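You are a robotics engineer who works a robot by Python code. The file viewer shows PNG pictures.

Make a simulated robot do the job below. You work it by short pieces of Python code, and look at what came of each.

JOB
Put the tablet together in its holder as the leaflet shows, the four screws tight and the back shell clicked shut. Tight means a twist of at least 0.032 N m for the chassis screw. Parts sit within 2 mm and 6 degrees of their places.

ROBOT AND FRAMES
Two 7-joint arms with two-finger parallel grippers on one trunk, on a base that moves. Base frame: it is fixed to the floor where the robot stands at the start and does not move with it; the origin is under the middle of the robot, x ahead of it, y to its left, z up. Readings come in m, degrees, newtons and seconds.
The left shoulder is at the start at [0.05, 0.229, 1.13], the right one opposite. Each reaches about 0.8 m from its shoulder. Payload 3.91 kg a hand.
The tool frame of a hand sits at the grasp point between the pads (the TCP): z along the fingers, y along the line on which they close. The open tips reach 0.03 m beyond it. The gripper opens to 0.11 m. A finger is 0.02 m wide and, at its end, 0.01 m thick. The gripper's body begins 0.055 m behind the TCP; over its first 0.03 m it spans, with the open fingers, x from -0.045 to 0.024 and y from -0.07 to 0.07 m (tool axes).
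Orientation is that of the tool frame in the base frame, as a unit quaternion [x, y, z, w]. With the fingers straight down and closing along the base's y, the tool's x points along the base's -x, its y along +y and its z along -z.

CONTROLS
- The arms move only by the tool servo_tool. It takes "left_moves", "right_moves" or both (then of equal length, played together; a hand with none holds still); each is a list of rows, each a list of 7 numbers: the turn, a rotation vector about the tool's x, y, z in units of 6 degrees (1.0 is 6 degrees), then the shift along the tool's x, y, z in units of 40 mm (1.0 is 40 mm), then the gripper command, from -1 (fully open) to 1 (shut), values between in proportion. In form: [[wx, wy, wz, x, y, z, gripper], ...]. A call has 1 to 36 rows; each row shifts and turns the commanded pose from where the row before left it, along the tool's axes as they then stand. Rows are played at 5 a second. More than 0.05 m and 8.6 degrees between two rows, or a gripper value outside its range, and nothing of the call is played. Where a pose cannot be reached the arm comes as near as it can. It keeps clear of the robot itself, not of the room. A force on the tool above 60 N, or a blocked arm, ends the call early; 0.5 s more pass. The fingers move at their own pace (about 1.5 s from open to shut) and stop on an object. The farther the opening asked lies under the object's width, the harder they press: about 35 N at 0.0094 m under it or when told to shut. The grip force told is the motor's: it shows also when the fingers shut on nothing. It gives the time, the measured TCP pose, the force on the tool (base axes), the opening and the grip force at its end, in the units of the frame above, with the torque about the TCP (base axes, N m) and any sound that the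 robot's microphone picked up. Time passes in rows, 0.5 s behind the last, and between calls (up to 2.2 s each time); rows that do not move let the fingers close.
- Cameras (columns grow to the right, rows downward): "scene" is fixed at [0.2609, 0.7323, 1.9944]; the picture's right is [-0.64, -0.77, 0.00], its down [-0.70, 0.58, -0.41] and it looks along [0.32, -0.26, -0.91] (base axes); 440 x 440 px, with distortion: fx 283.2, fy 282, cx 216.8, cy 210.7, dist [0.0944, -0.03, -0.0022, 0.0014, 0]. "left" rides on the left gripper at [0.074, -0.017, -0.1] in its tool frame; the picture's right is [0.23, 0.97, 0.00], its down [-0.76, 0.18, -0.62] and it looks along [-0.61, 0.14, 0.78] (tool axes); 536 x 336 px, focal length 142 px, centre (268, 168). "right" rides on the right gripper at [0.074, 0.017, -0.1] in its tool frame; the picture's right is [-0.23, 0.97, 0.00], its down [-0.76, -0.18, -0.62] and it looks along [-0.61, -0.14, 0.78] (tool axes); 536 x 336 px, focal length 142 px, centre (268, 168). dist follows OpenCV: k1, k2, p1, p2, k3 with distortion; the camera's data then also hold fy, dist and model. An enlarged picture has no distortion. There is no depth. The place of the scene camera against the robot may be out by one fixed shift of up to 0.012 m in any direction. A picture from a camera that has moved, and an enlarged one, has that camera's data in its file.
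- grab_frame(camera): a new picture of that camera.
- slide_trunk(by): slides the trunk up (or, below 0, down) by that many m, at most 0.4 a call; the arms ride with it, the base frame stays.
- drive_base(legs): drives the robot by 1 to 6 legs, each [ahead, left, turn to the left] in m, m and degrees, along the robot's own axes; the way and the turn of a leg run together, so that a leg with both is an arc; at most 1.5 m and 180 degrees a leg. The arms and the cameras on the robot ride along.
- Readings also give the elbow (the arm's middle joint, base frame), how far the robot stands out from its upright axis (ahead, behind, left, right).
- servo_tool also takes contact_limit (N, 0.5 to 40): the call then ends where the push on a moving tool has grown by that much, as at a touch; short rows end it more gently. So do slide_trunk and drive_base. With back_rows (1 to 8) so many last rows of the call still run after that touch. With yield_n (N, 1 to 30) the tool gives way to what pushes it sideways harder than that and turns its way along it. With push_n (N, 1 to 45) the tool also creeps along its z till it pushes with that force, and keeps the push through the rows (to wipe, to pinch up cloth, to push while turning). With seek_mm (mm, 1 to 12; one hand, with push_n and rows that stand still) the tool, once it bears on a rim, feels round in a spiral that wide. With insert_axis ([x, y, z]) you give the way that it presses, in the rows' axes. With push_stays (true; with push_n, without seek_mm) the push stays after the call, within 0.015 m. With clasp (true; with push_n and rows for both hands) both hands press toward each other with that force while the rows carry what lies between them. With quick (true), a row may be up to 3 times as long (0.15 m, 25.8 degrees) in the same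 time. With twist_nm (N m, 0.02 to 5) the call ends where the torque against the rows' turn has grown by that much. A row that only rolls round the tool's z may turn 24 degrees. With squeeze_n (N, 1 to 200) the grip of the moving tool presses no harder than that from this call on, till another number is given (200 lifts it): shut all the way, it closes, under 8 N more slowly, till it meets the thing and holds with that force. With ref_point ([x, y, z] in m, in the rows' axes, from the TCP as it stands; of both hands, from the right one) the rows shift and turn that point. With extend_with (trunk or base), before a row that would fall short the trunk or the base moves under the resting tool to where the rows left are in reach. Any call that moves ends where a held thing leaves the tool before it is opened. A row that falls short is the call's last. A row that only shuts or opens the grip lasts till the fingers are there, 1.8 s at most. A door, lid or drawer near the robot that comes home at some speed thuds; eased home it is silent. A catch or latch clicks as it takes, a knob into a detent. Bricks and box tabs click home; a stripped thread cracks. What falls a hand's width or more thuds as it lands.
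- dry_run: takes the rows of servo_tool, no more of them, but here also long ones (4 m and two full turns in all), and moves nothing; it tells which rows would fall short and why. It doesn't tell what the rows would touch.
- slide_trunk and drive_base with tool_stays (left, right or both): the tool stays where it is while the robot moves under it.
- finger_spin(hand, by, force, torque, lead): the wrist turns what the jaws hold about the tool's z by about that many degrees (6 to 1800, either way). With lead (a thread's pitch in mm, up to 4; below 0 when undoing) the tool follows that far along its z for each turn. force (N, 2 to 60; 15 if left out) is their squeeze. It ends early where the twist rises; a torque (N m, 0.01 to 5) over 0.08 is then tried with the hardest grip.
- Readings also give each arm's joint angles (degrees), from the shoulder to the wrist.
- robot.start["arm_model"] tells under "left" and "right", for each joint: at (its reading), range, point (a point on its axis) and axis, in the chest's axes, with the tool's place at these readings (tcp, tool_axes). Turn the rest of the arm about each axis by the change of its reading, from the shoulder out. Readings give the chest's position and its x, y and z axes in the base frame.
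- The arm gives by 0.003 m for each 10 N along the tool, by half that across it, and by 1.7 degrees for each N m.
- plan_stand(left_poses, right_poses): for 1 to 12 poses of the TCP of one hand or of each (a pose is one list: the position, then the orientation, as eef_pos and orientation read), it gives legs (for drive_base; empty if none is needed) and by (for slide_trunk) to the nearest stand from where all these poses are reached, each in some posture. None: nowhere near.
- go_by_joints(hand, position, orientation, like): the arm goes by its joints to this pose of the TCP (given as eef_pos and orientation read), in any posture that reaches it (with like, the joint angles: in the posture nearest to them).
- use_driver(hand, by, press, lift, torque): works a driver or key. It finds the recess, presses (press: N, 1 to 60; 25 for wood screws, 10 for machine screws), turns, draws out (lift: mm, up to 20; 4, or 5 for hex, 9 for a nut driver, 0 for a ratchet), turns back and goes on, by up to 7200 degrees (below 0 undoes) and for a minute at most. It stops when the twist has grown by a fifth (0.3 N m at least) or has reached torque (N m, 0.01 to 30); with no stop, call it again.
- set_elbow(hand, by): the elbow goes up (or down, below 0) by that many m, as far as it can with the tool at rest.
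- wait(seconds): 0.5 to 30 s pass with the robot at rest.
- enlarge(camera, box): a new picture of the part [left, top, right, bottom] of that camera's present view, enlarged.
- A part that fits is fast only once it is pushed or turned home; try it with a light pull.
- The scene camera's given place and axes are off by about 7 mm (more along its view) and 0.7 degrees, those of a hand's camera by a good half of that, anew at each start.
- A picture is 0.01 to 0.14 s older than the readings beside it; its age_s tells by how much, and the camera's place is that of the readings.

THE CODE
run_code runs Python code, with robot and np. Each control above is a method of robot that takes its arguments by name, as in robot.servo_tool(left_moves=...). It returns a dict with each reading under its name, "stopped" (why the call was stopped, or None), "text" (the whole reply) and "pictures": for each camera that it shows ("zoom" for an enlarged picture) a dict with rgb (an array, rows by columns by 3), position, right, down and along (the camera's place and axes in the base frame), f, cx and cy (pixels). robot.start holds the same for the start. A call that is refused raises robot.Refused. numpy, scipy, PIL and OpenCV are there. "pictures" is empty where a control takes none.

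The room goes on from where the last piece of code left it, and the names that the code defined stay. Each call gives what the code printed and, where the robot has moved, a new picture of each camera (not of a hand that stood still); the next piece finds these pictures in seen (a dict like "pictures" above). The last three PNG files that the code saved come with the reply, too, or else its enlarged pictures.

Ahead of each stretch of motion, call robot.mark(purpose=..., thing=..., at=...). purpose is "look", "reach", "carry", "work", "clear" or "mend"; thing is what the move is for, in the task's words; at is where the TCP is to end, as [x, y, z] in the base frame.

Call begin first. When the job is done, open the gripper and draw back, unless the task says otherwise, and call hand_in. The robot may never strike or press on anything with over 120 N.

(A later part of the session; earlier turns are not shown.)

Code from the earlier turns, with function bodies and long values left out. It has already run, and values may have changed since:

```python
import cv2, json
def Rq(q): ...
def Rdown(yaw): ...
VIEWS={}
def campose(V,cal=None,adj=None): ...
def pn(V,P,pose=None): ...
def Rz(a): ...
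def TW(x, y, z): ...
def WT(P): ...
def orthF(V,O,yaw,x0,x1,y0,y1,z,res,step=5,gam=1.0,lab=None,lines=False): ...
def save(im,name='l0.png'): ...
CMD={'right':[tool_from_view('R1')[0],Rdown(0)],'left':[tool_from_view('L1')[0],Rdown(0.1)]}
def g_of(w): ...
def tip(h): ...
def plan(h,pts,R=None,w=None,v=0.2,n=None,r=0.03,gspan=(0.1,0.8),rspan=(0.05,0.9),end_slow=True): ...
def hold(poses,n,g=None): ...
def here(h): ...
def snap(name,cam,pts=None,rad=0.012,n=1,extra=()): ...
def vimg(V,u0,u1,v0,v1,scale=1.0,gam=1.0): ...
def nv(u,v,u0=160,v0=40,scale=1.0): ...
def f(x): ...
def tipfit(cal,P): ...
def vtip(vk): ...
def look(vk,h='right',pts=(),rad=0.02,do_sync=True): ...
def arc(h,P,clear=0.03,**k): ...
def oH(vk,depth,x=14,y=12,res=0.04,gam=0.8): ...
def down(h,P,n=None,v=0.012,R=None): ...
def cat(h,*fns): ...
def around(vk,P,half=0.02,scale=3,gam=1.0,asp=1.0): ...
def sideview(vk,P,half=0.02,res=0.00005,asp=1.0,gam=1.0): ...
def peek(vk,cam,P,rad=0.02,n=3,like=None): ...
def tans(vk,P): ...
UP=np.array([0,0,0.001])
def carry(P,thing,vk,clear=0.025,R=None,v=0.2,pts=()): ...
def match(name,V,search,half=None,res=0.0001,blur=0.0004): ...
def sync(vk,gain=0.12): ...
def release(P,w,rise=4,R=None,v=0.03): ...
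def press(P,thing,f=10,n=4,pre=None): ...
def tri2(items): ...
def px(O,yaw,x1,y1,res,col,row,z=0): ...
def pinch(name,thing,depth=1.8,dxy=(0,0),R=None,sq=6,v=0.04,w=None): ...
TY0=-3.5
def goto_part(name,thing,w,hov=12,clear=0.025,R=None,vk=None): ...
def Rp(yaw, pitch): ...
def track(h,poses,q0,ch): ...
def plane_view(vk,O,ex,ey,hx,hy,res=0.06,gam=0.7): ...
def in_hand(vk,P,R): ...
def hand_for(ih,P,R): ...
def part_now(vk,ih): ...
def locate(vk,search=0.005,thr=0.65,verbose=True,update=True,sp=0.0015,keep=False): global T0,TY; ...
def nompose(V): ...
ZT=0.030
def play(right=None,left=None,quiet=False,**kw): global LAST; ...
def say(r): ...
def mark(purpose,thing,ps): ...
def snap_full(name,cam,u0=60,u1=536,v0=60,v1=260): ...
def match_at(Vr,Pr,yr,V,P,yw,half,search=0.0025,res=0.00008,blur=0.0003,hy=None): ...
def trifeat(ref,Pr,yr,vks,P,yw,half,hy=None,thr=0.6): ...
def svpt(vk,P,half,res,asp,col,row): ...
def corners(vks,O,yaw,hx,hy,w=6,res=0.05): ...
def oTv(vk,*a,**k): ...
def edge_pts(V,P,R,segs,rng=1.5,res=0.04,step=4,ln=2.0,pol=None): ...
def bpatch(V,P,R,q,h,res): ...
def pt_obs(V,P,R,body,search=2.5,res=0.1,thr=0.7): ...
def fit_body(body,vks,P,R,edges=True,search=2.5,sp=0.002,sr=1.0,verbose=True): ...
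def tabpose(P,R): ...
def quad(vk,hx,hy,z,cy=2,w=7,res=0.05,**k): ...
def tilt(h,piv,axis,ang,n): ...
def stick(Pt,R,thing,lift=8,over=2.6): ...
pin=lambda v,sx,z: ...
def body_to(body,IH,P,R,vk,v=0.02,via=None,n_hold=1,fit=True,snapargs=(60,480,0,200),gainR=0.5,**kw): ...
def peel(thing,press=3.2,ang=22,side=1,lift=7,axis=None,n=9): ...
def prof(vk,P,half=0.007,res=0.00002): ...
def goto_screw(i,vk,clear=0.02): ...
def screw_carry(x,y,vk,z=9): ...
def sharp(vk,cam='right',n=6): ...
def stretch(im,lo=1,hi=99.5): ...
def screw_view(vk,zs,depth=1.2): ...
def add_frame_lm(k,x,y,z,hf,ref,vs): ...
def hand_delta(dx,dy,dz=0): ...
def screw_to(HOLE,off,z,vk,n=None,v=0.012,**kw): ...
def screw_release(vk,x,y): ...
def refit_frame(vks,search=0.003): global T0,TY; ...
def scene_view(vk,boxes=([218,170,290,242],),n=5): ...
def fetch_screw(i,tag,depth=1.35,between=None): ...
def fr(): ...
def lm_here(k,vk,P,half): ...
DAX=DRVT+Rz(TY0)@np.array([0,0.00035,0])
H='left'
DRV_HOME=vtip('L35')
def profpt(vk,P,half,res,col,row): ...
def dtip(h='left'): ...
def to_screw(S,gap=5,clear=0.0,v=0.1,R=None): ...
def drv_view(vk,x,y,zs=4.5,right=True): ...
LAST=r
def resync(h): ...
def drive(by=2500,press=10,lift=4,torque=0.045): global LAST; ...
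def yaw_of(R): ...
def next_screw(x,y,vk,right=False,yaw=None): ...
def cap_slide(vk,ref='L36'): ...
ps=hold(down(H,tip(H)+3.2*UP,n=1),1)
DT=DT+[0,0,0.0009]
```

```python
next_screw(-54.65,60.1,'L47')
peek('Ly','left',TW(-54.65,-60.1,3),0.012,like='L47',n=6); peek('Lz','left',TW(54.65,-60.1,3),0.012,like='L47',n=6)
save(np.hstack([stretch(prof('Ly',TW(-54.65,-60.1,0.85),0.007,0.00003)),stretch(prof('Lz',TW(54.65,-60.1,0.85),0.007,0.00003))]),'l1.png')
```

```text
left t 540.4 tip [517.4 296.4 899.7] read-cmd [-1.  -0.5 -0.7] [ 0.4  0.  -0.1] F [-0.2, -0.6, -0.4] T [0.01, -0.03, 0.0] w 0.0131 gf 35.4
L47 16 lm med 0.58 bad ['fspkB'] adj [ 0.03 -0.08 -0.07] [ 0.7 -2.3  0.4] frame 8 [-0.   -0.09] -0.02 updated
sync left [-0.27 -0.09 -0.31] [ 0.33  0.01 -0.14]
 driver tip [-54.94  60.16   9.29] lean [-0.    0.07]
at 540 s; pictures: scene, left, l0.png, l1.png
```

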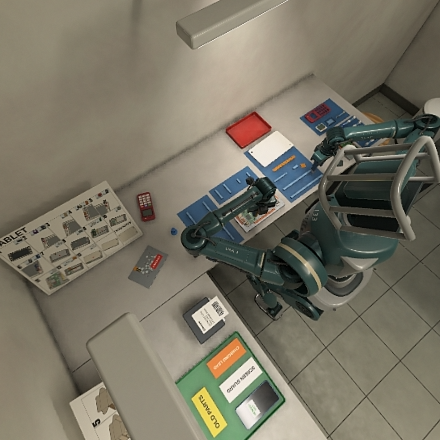

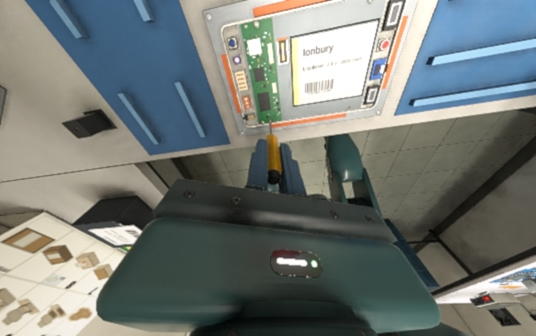

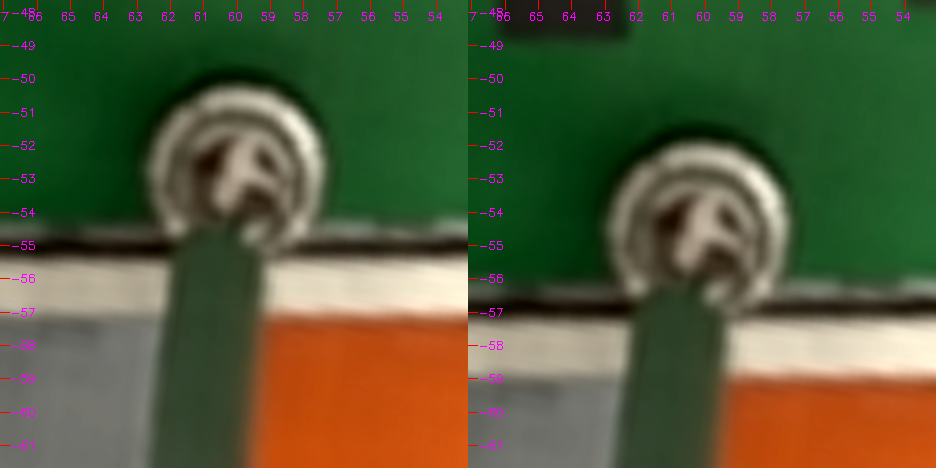

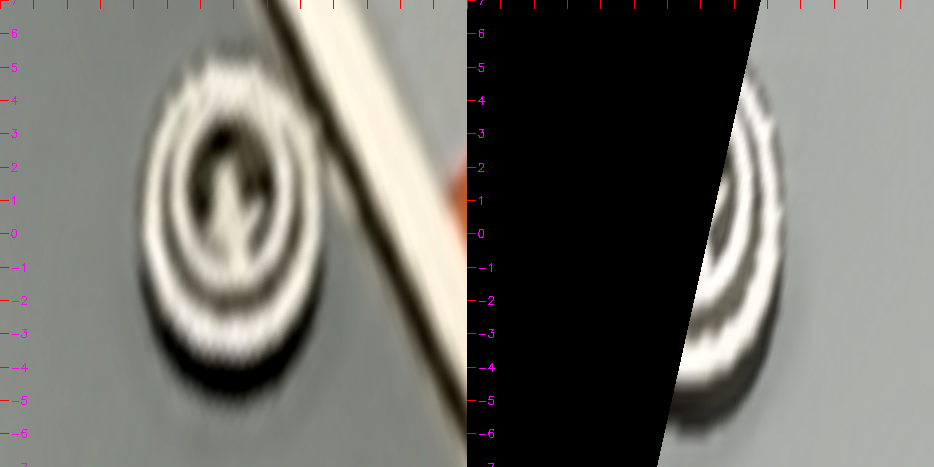

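```python
mark('work','screw (step 10)',here(H))
r=drive()
drv_view('L48',-54.65,60.1,zs=4.2,right=False)
save(np.hstack([stretch(oH(v,55.2,12,9,0.07)) for v in ('L47','L48')]),'l1.png')
```

```text
dt 77.2 stopped None j7 -135.5 F [0.3, -0.8, -0.1] T [0.02, -0.02, -0.03]
>> turned: 31.0
L48 14 lm med 0.54 bad [] adj [ 0.05 -0.08 -0.05] [ 0.5 -1.9 -0.2] frame 6 [-0.03  0.24] -0.0 updated
sync left [ 1.62  1.61 -0.14] [ 0.09  0.02 -0.01]
 driver tip [-54.84  59.54   9.96] lean [0.2  0.43]
at 618 s; pictures: scene, left, l0.png, l1.png
```

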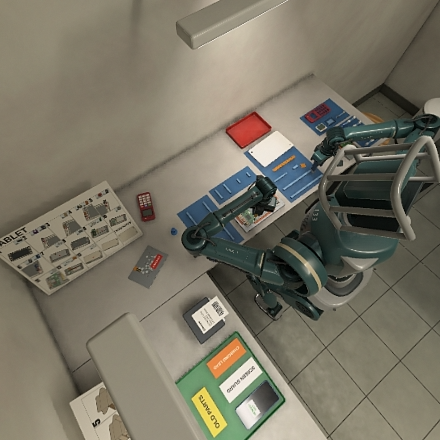

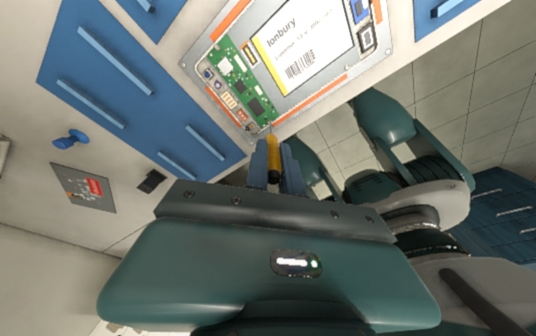

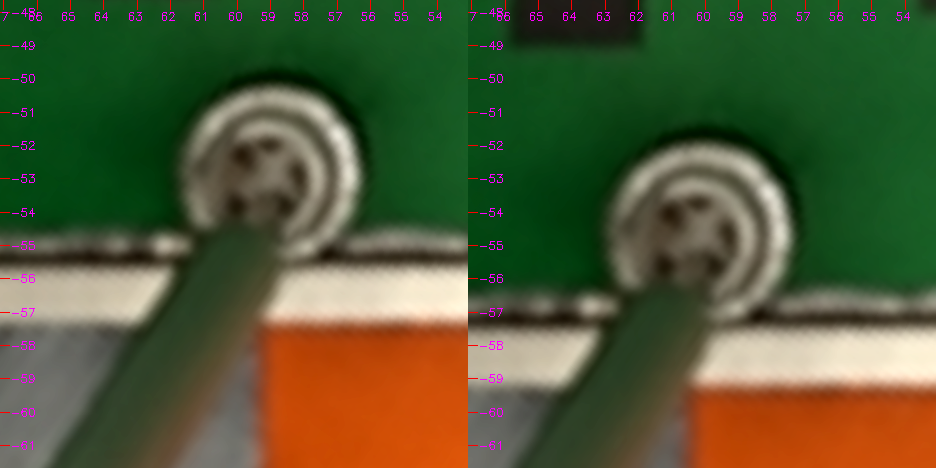

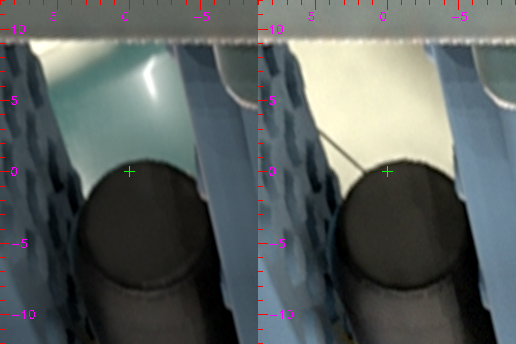

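```python
r=drive()
drv_view('L49',-54.65,60.1,zs=3.7,right=False)
save(np.hstack([stretch(oH(v,55.2,12,9,0.07)) for v in ('L48','L49')]),'l1.png')
```

```text
dt 51.0 stopped None j7 -116.3 F [-0.5, 0.1, -0.7] T [0.03, -0.01, -0.03]
>> turned: 1003.0
L49 15 lm med 0.98 bad [] adj [-0.03 -0.08 -0.08] [ 0.2 -0.9 -0.3] frame 7 [-0.11  0.01] 0.13 updated
sync left [1.75 0.06 0.28] [ 0.07 -0.07 -0.02]
 driver tip [-55.04  60.99   8.47] lean [-0.18  0.19]
at 669 s; pictures: scene, left, l0.png, l1.png
```

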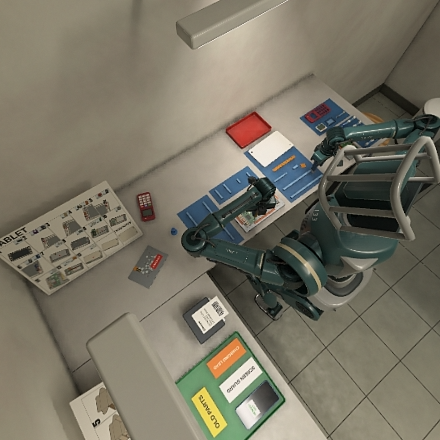

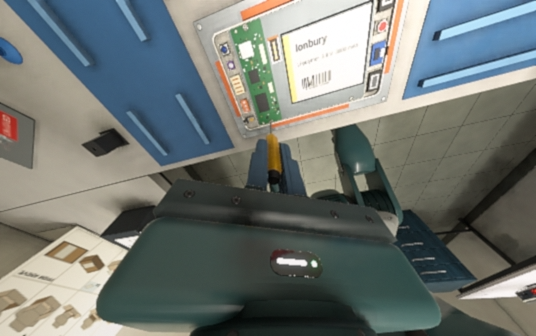

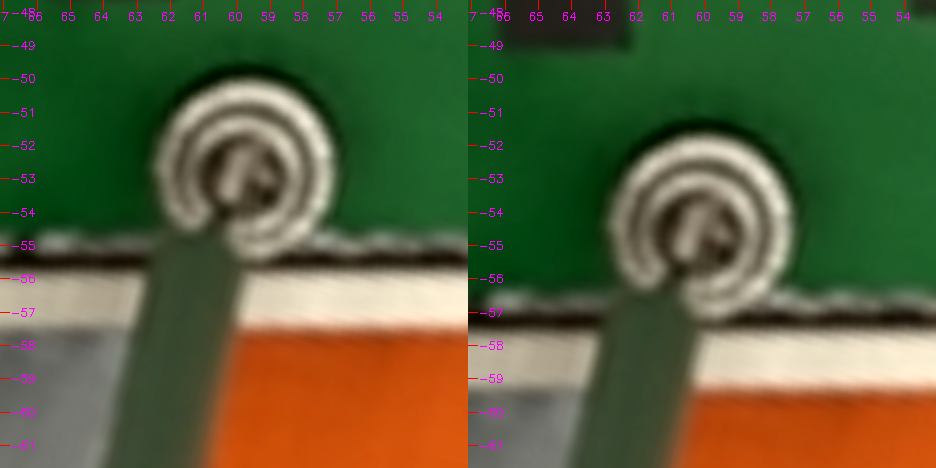

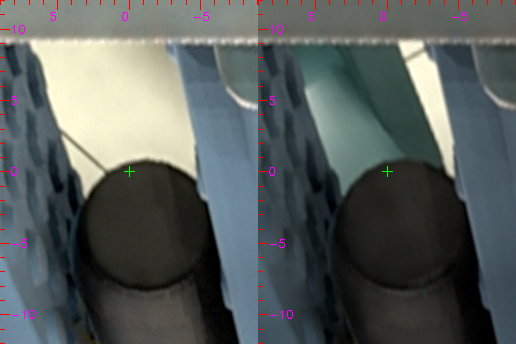

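```python
r=drive(by=720)
drv_view('L50',-54.65,60.1,zs=3.4,right=False)
save(np.hstack([stretch(oH(v,55.2,12,9,0.07)) for v in ('L49','L50')]),'l1.png')
```

```text
dt 18.4 stopped the twist has grown j7 -30.7 F [0.3, -0.8, 1.1] T [0.01, 0.0, 0.03]
>> turned: 258.0
>> stopped: the twist has grown
L50 19 lm med 0.99 bad [] adj [-0.04  0.01 -0.07] [2.  0.  0.7] frame 6 [ 0.14 -0.23] 0.06 updated
sync left [ 1.1   1.09 -0.24] [ 0.06  0.12 -0.12]
 driver tip [-54.48  60.16   2.75] lean [ 0.13 -0.04]
at 687 s; pictures: scene, left, l0.png, l1.png
```

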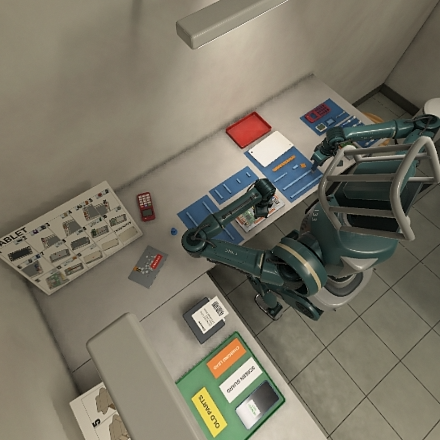

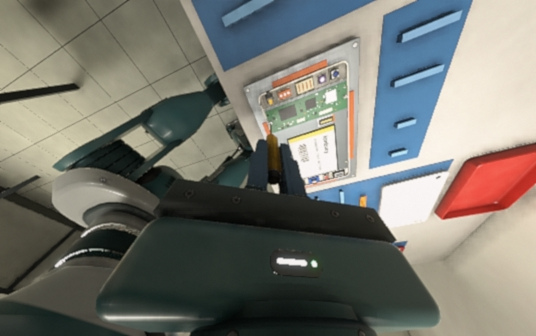

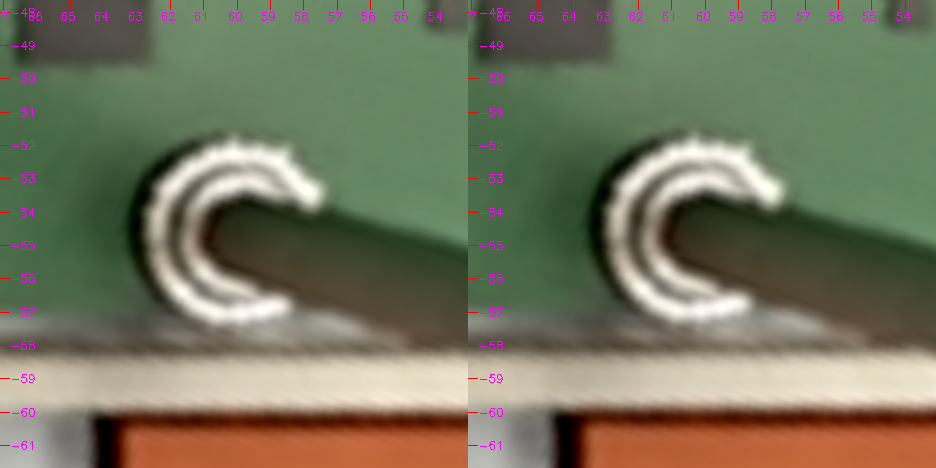

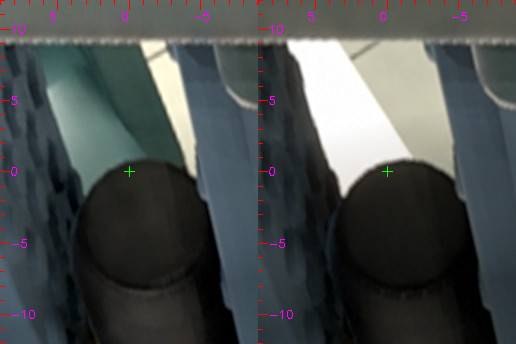

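```python
next_screw(54.65,60.1,'L51')
```

```text
left t 689.5 tip [626.2 289.5 899.7] read-cmd [-0.5 -1.   0.4] [ 0.1 -0.1  0. ] F [-1.2, -0.5, 0.4] T [0.03, -0.02, 0.01] w 0.0131 gf 35.0
L51 13 lm med 0.79 bad ['o1'] adj [ 0.03  0.04 -0.06] [ 0.4 -0.8 -0.7] frame 5 [-0.02 -0.01] 0.02 updated
sync left [ 0.13 -0.17 -0.18] [-0.01 -0.04 -0.14]
 driver tip [54.84 59.93  9.42] lean [ 0.01 -0.  ]
at 690 s; pictures: scene, left, l0.png
```

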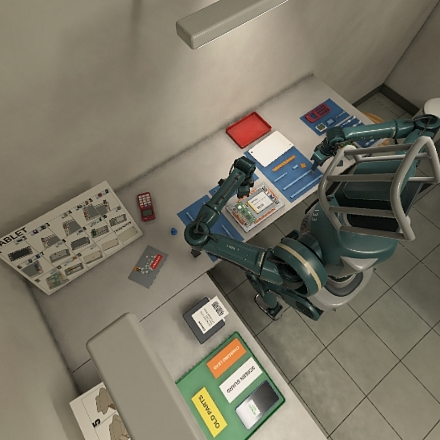

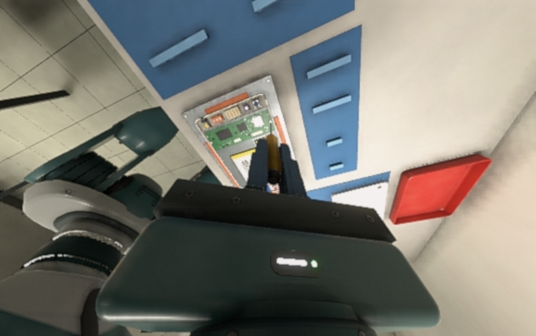

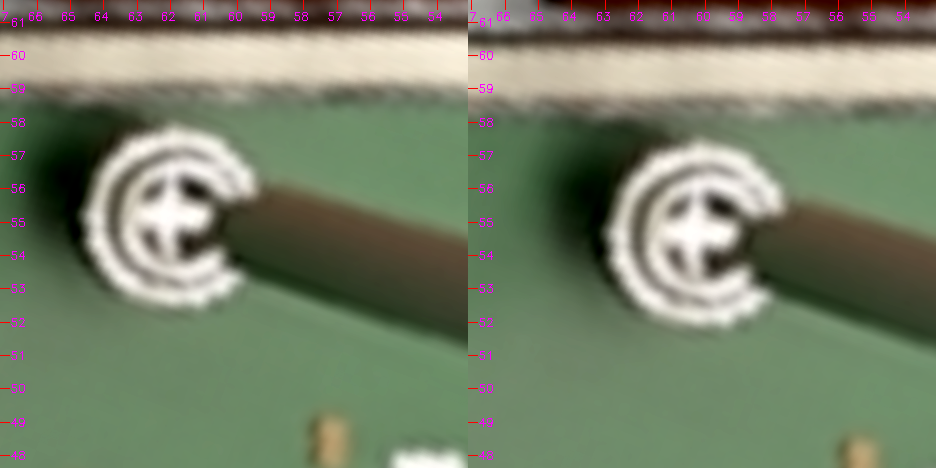

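```python
mark('work','screw (step 10)',here(H))
r=drive()
drv_view('L52',54.65,60.1,zs=4.2,right=False)
save(np.hstack([stretch(oH(v,55.2,12,9,0.07)) for v in ('L51','L52')]),'l1.png')
```

```text
dt 62.9 stopped the bit has found no recess j7 72.8 F [-0.8, 0.0, 0.1] T [-0.04, -0.01, 0.02]
>> turned: 0.0
>> stopped: the bit has found no recess
L52 23 lm med 0.79 bad ['fspkB'] adj [-0.09  0.03 -0.07] [ 0.3 -0.8 -1.4] frame 8 [ 0.25 -0.36] -0.08 updated
sync left [0.61 0.13 0.27] [ 0.01 -0.09 -0.05]
 driver tip [52.08 59.92  5.77] lean [ 0.36 -0.01]
at 752 s; pictures: scene, left, l0.png, l1.png
```

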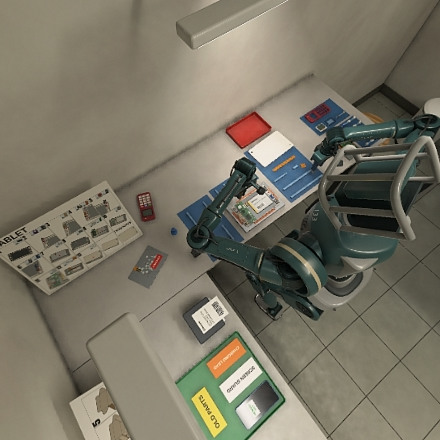

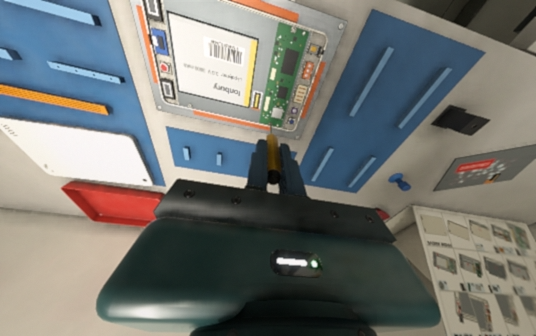

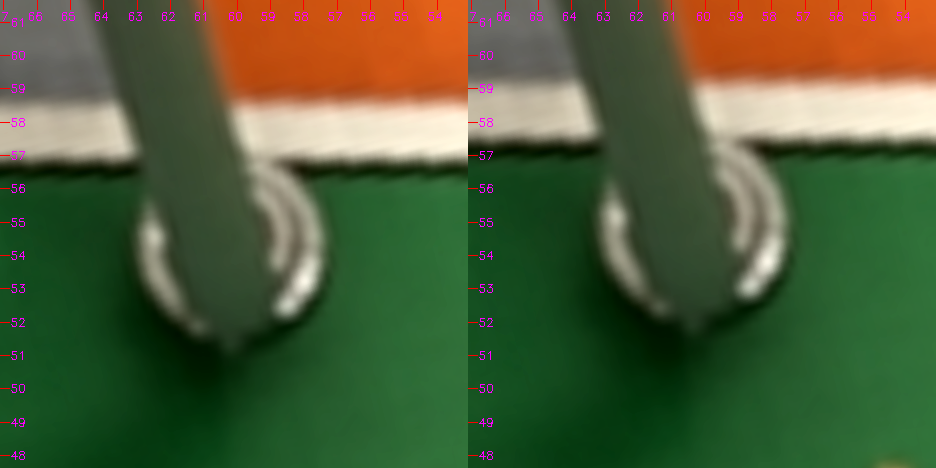

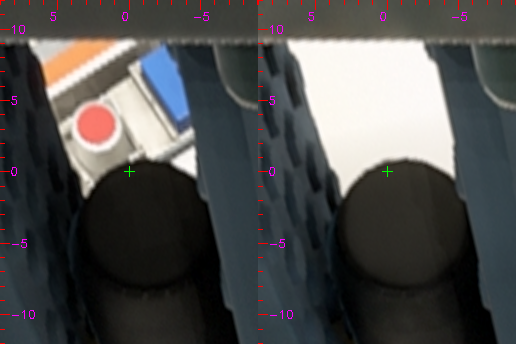

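```python
R=Rdown(yaw_of(CMD[H][1])); S=TW(54.75,60.25,4.6); a=tip(H); tg=S+4.6*UP-R@DT+R[:,2]*ZT
ps=hold(plan(H,[[a[0],a[1],tg[2]],tg],R=R,n=3,r=0.002),1); mark('mend','screw (step 10)',ps); play(left=ps)
drv_view('L53',54.65,60.1,right=False)
```

```text
left t 753.7 tip [626.6 289.  899.3] read-cmd [-1.3 -0.1 -0.1] [ 0.1 -0.   0.2] F [-0.4, 0.3, -0.3] T [-0.02, 0.0, 0.0] w 0.0131 gf 35.0
L53 23 lm med 0.7 bad [] adj [-0.08 -0.07 -0.14] [ 0.1 -0.7 -0.4] frame 7 [ 0.06 -0.03] 0.01 updated
sync left [-0.38  0.21 -0.07] [-0.   -0.11  0.14]
 driver tip [54.34 60.45  9.13] lean [ 0.02 -0.  ]
at 754 s; pictures: scene, left, l0.png
```

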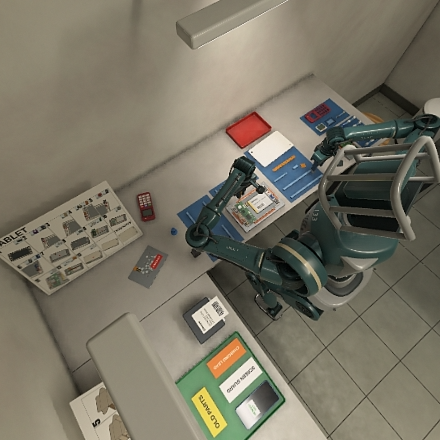

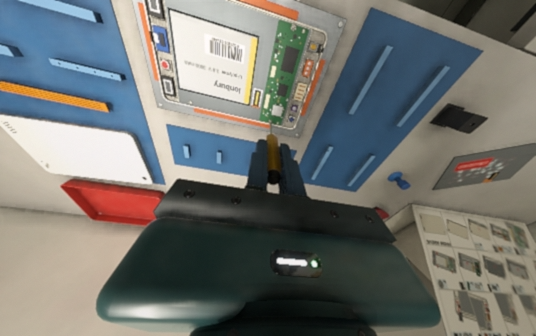

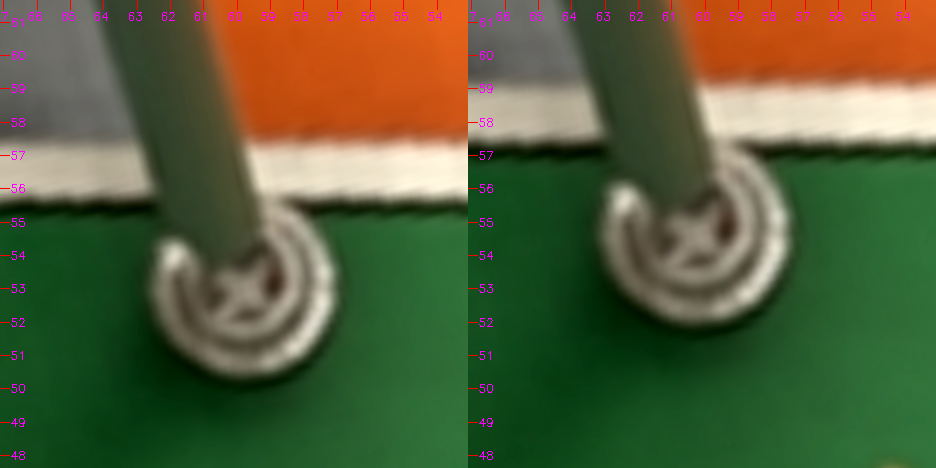

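```python
mark('work','screw (step 10)',here(H))
r=drive()
drv_view('L54',54.65,60.1,zs=4.2,right=False)
save(np.hstack([stretch(oH(v,55.2,12,9,0.07)) for v in ('L53','L54')]),'l1.png')
```

```text
dt 67.0 stopped None j7 -136.9 F [0.6, 0.5, 0.2] T [-0.07, 0.0, 0.01]
>> turned: 61.0
L54 17 lm med 0.49 bad [] adj [ 0.02 -0.07 -0.09] [ 2.3 -3.3 -0.2] frame 3 [-0.15  0.14] 0.03 
sync left [ 1.59  0.1  -0.16] [0.09 0.06 0.03]
 driver tip [54.44 60.55  9.43] lean [-0.01  0.02]
at 821 s; pictures: scene, left, l0.png, l1.png
```

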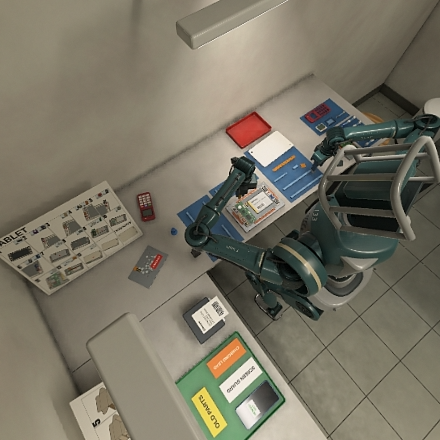

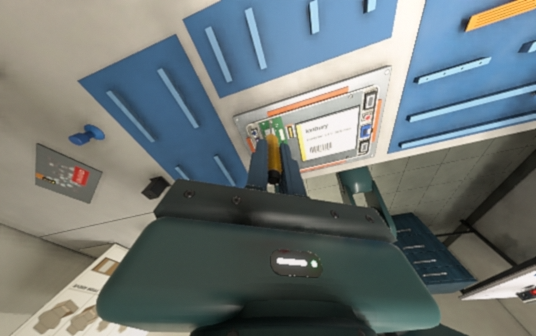

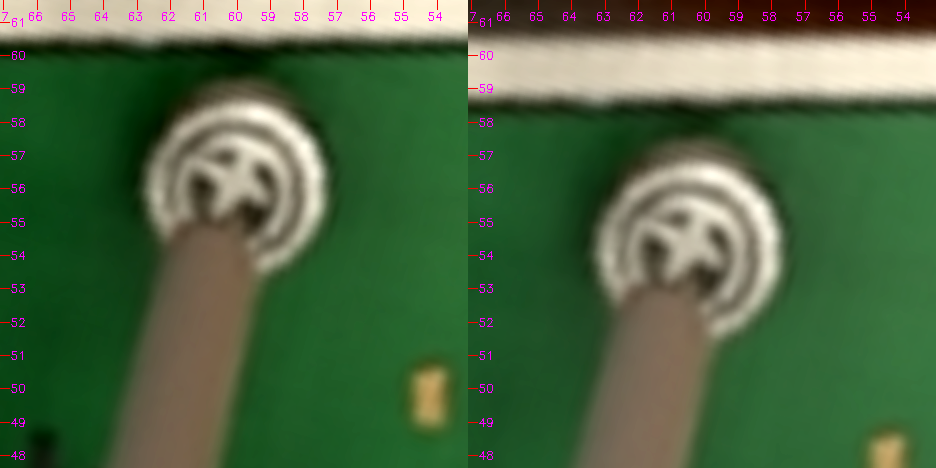

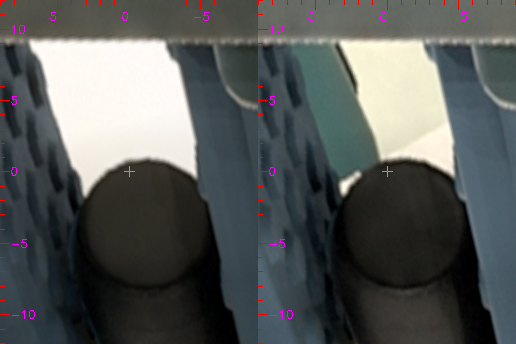

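```python
r=drive()
drv_view('L55',54.65,60.1,zs=3.7,right=False)
save(np.hstack([stretch(oH(v,55.2,12,9,0.07)) for v in ('L54','L55')]),'l1.png')
```

```text
dt 53.6 stopped None j7 -117.1 F [-0.3, -0.5, -0.4] T [-0.01, 0.0, -0.01]
>> turned: 1091.0
L55 25 lm med 0.82 bad ['g1', 'g3', 'g4', 'fnotchL'] adj [ 0.08 -0.05 -0.12] [ 1.2 -2.5 -1.4] frame 6 [-0.08  0.41] 0.38 updated
sync left [2.05 1.3  0.31] [-0.07  0.09 -0.01]
 driver tip [54.66 60.55  6.8 ] lean [-0.23  0.13]
at 874 s; pictures: scene, left, l0.png, l1.png
```

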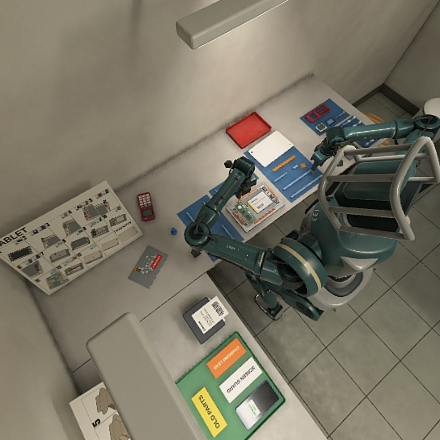

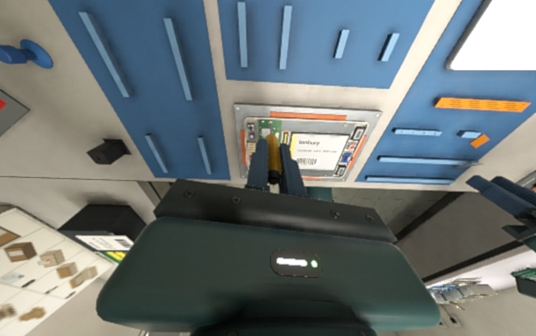

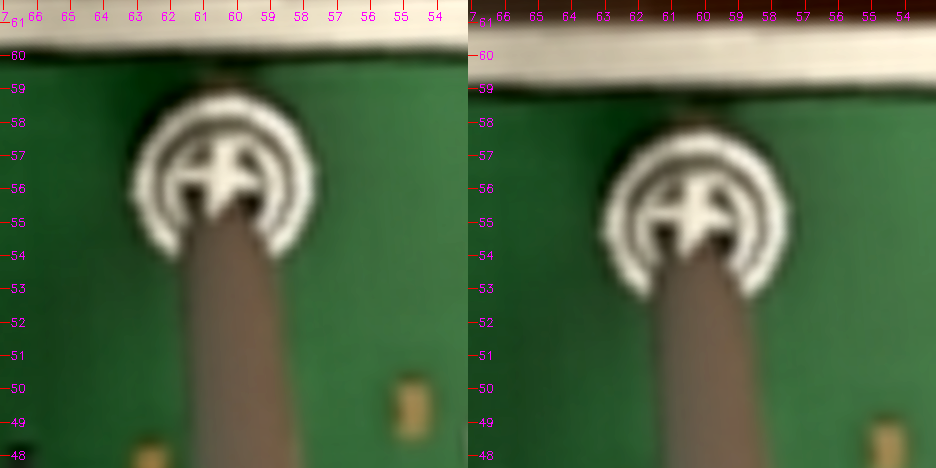

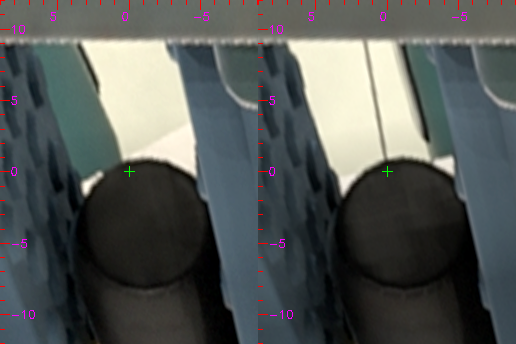

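```python
r=drive(by=720)
drv_view('L56',54.65,60.1,zs=3.6,right=False)
save(np.hstack([stretch(oH(v,55.2,12,9,0.07)) for v in ('L55','L56')]),'l1.png')
```

```text
dt 5.8 stopped the twist has grown j7 53.0 F [0.7, -0.4, 0.0] T [-0.04, 0.01, -0.02]
>> turned: 6.0
>> stopped: the twist has grown
L56 27 lm med 0.71 bad [] adj [-0.02  0.09 -0.08] [ 1.1 -1.1 -0.1] frame 8 [0.05 0.01] -0.01 updated
sync left [0.19 0.64 0.4 ] [ 0.05 -0.04 -0.  ]
 driver tip [54.96 60.14  2.6 ] lean [ 0.63 -0.35]
at 880 s; pictures: scene, left, l0.png, l1.png
```

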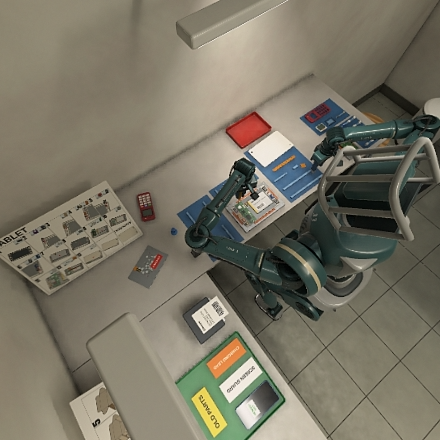

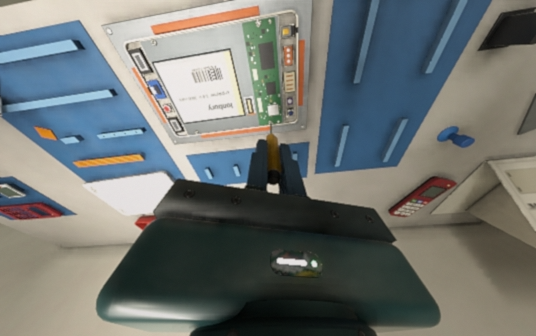

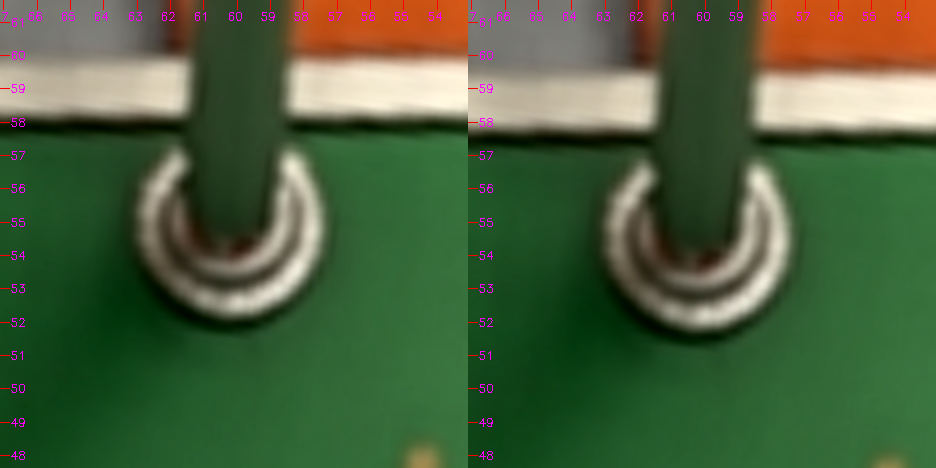

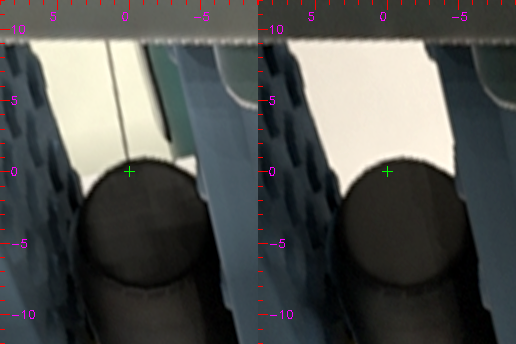

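```python
mark('work','screw (step 10)',here(H))
y0=yaw_of(Rq(LAST['left_orientation']))
rows=[[0,0,0,0,0,0,1.0]]*4+[[0,0,1/6,0,0,0,1.0]]*32
r=robot.servo_tool(left_moves=rows,push_n=10,twist_nm=0.038); LAST=r; say(r); resync('left')
print(r['time'],r['stopped'],'turned',y0-yaw_of(Rq(r['left_orientation'])),r['left_wrist_force'],r['left_torque'])
drv_view('L57',54.65,60.1,zs=3.6,right=False)
```

```text
>> stopped in row 7 (left hand): the torque grew by the amount asked; the commanded pose is now the measured one
882.0 stopped in row 7 (left hand): the torque grew by the amount asked; the commanded pose is now the measured one turned 1.7545782284790725 [-0.9, 0.6, -1.3] [0.01, 0.05, 0.0]
L57 27 lm med 0.73 bad ['fspkB'] adj [ 0.02  0.05 -0.08] [ 0.5  0.8 -1. ] frame 8 [ 0.04 -0.02] -0.03 updated
sync left [0.19 0.64 0.41] [-0.06 -0.    0.04]
 driver tip [54.97 60.22  2.62] lean [ 0.78 -0.19]
at 882 s; pictures: scene, l0.png
```

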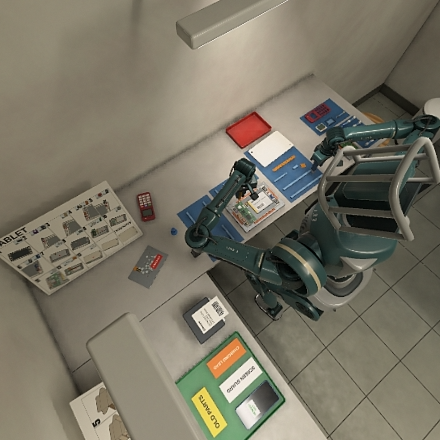

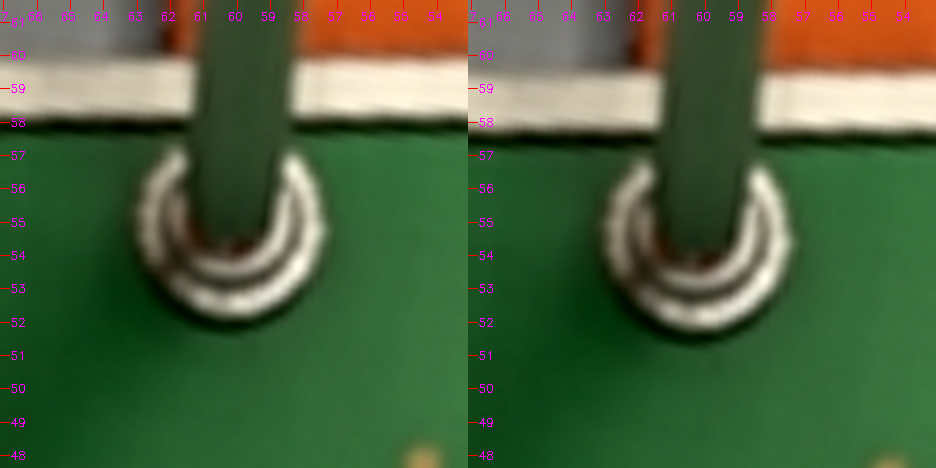

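```python
R=Rdown(TY0); HOLE_D=DAX+Rz(TY0)@np.array([0,-0.0002,0]); HOLE_D[2]=0.835
a=tip(H); tg=HOLE_D+8*UP-R@DT+R[:,2]*ZT
ps=cat(H,lambda:plan(H,[a+7*UP],n=2),lambda:hold(plan(H,[[a[0],a[1],tg[2]+0.012],tg+12*UP,tg],R=R,v=0.16,r=0.03),1))
mark('carry','screwdriver',ps); play(left=ps)
snap_full('L58','left',20,536,0,260); locate('L58'); sync('L58',0.2); print((dtip()-HOLE_D)@Rz(TY0)*1000)
peek('Lx','left',HOLE_D,0.015,like='L58',n=6)
save(np.hstack([stretch(orthF(VIEWS['Lx'],np.r_[HOLE_D[:2],0],TY0,-9,9,-9,9,z,0.04,gam=0.5)) for z in (dtip()[2]*1000,835)]))
```

```text
left t 886.0 tip [574.3 579.9 922. ] read-cmd [-1.4 -0.5  0.4] [-0.2  0.1 -0.1] F [-0.3, 0.0, -0.4] T [0.01, 0.01, -0.01] w 0.0131 gf 35.2
L58 12 lm med 0.68 bad [] adj [-0.01  0.01 -0.03] [ 0.6 -1.  -1.1] frame 4 [ 0.06 -0.15] 0.04 updated
sync left [ 0.04 -0.03 -0.36] [-0.12  0.08 -0.15]
[ 0.01990717 -0.064758    7.64430994]
at 886 s; pictures: scene, left, l0.png
```

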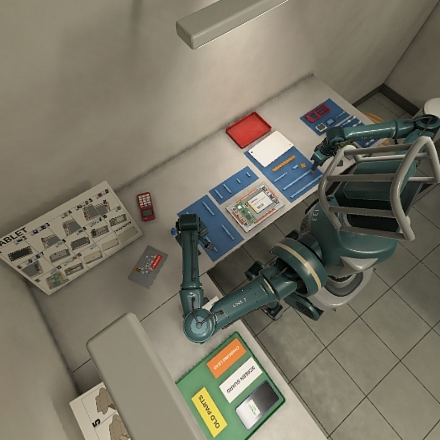

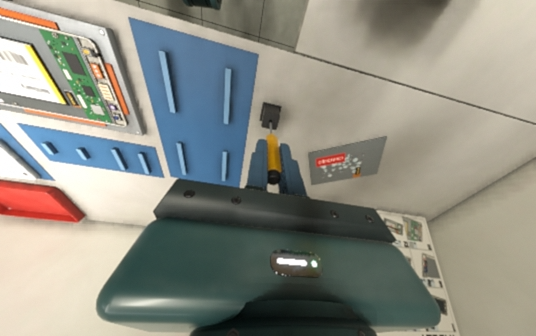

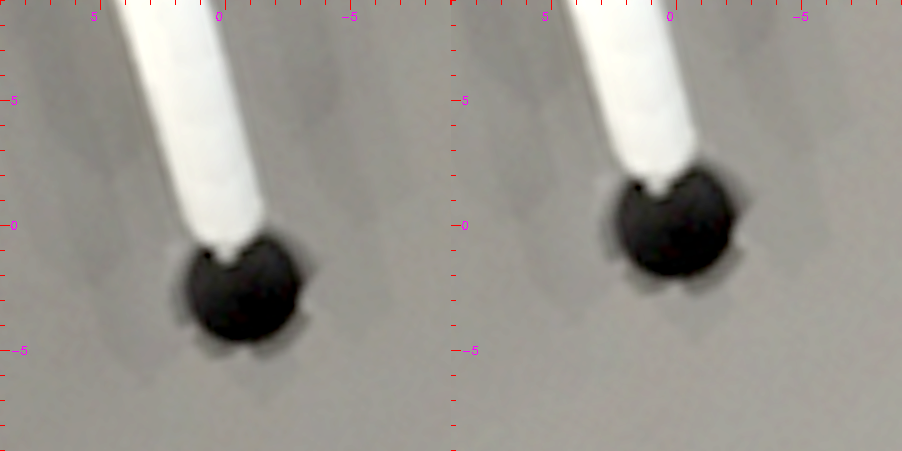

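```python
a=tip(H); b=a+Rz(TY0)@np.array([0.0009,0,0]); zend=DRV_HOME[0][2]+0.004+0.0004
ps=hold(plan(H,[b-3*UP,np.r_[b[:2],zend]],R=Rdown(TY0),n=9,r=0.002),1); mark('carry','screwdriver',ps); r=play(left=ps,contact_limit=5)
if r['stopped']: resync('left')
snap_full('L59','left',20,536,0,260); locate('L59',update=False); sync('L59',0.1); print((dtip()-HOLE_D)@Rz(TY0)*1000)
save(stretch(around('L59',HOLE_D+20*UP,0.03,2.5)))
```

```text
left t 888.5 tip [575.2 579.8 877.4] read-cmd [-1.2  0.1 -0.7] [-0.2  0.1 -0.1] F [0.0, -0.2, -0.4] T [-0.01, 0.03, 0.0] w 0.0131 gf 35.3
L59 11 lm med 1.07 bad [] adj [-0.01 -0.02 -0.08] [ 0.7 -0.5 -0. ] frame 4 [0.04 0.  ] 0.02 
sync left [ 0.29 -0.09  0.7 ] [-0.07  0.09 -0.14]
[  1.22083479  -0.11311696 -35.96043329]
at 889 s; pictures: scene, left, l0.png
```

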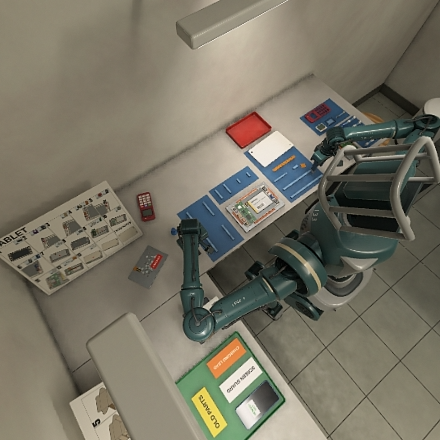

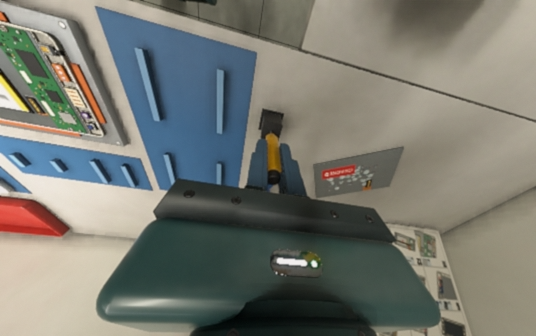

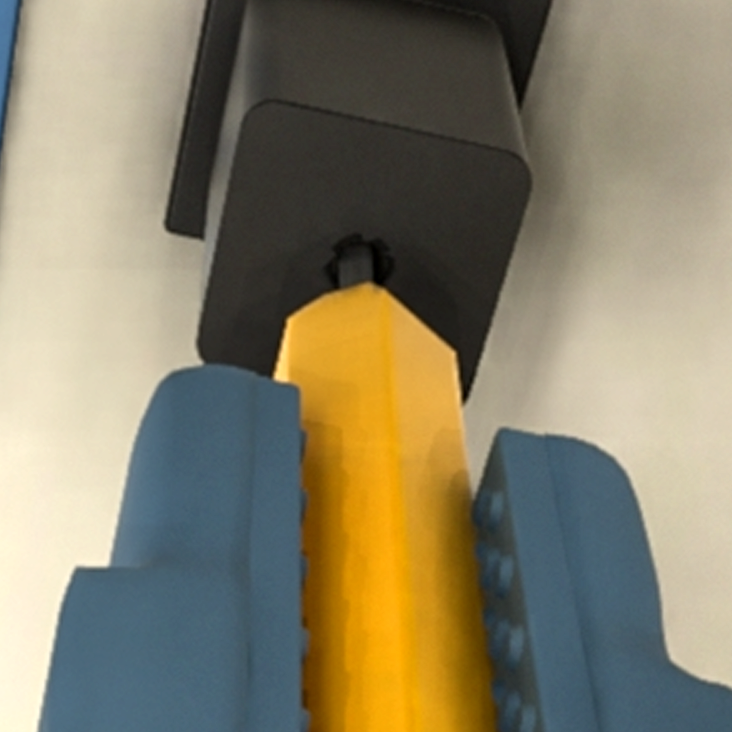

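```python
a=tip(H)
ps=cat(H,lambda:hold(down(H,a-0.7*UP,n=1),3,g_of(0.04)),lambda:hold(plan(H,[np.r_[a[:2],0.945]],v=0.1),1))
mark('clear','screwdriver',ps); play(left=ps)
snap_full('L60','left',20,536,0,260); locate('L60'); sync('L60',0.2)
a=[stretch(orthF(VIEWS['L60'],np.r_[DAX[:2],0],TY0,-18,18,-14,14,z,0.08)) for z in (928.2,853,835)]
save(np.hstack(a))
snap_full('R78','right',20,536,0,260); locate('R78',update=False); sync('R78',0.2)
peek('Rs','right',np.array([0.529,-0.107,0.807]),0.03,like='R78',n=6)
save(stretch(around('Rs',np.array([0.529,-0.107,0.807]),0.025,3)),'l1.png')
```

```text
left t 891.3 tip [575.5 579.7 945. ] read-cmd [-0.3 -0.1 -1.5] [-0.2  0.1  0.2] F [0.2, -0.4, -0.3] T [0.02, 0.03, -0.03] w 0.0399 gf 0.1
L60 13 lm med 0.72 bad [] adj [-0.03 -0.08 -0.05] [ 1.1 -2.  -0.8] frame 4 [ 0.07 -0.04] 0.03 updated
sync left [-0.2   0.21 -0.2 ] [-0.16  0.05  0.14]
R78 10 lm med 0.99 bad ['mM4', 'fspkA'] adj [ 0.12 -0.07  0.18] [-0.8 -0.4 -0.6] frame 2 [-0.21  0.34] 0.01 
sync right [-0.07 -0.12 -0.32] [ 0.08  0.08 -0.11]
at 891 s; pictures: scene, left, l0.png, l1.png
```

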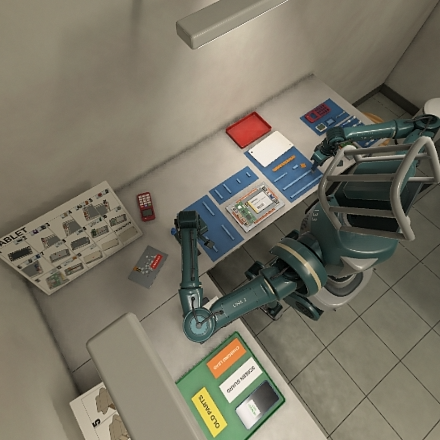

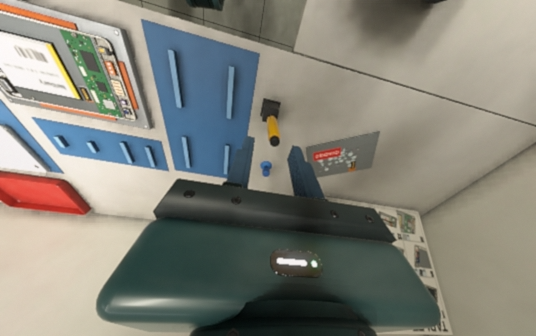

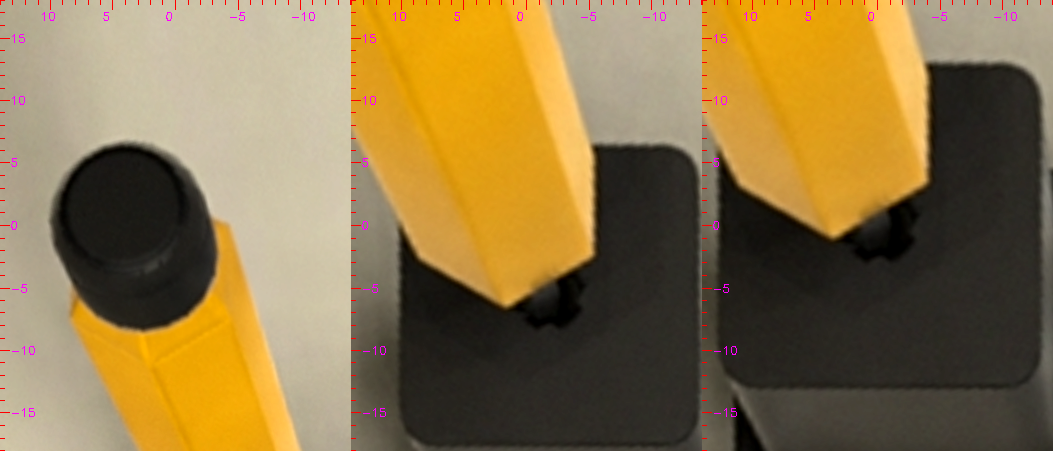

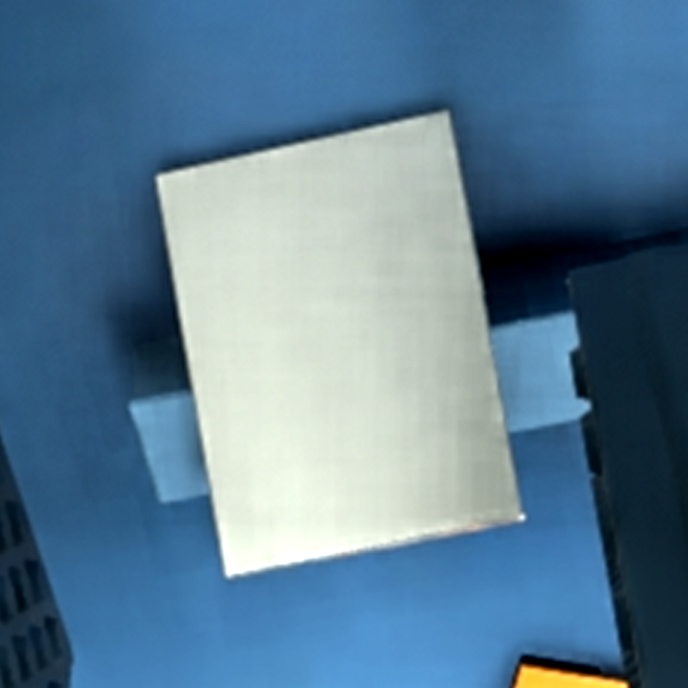

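```python
Pc=np.array([0.529,-0.107,0.807])
ims=[]
for v in ('L36','L38','L39','L40','L41','L45','L46','L55'):
    n=pn(VIEWS[v],Pc)*142+[268,168]; print(v,n.round(0),(campose(VIEWS[v])[1]).round(3))
    ims.append(cv2.putText(stretch(sideview(v,Pc,0.025,0.000125)),v,(5,20),0,0.6,(255,0,0),2))
save(np.vstack([np.hstack(ims[:4]),np.hstack(ims[4:])]))
```

```text
L36 [36. -5.] [0.54  0.15  1.048]
L38 [487.  72.] [0.691 0.134 1.029]
L39 [455. 120.] [0.696 0.15  1.03 ]
L40 [319. 217.] [0.671 0.231 1.025]
L41 [358. 197.] [0.562 0.235 1.033]
L45 [ 553. -189.] [0.571 0.124 1.033]
L46 [491.  57.] [0.59  0.165 1.028]
L55 [467. 166.] [0.708 0.294 1.032]
at 891 s; pictures: l0.png
```

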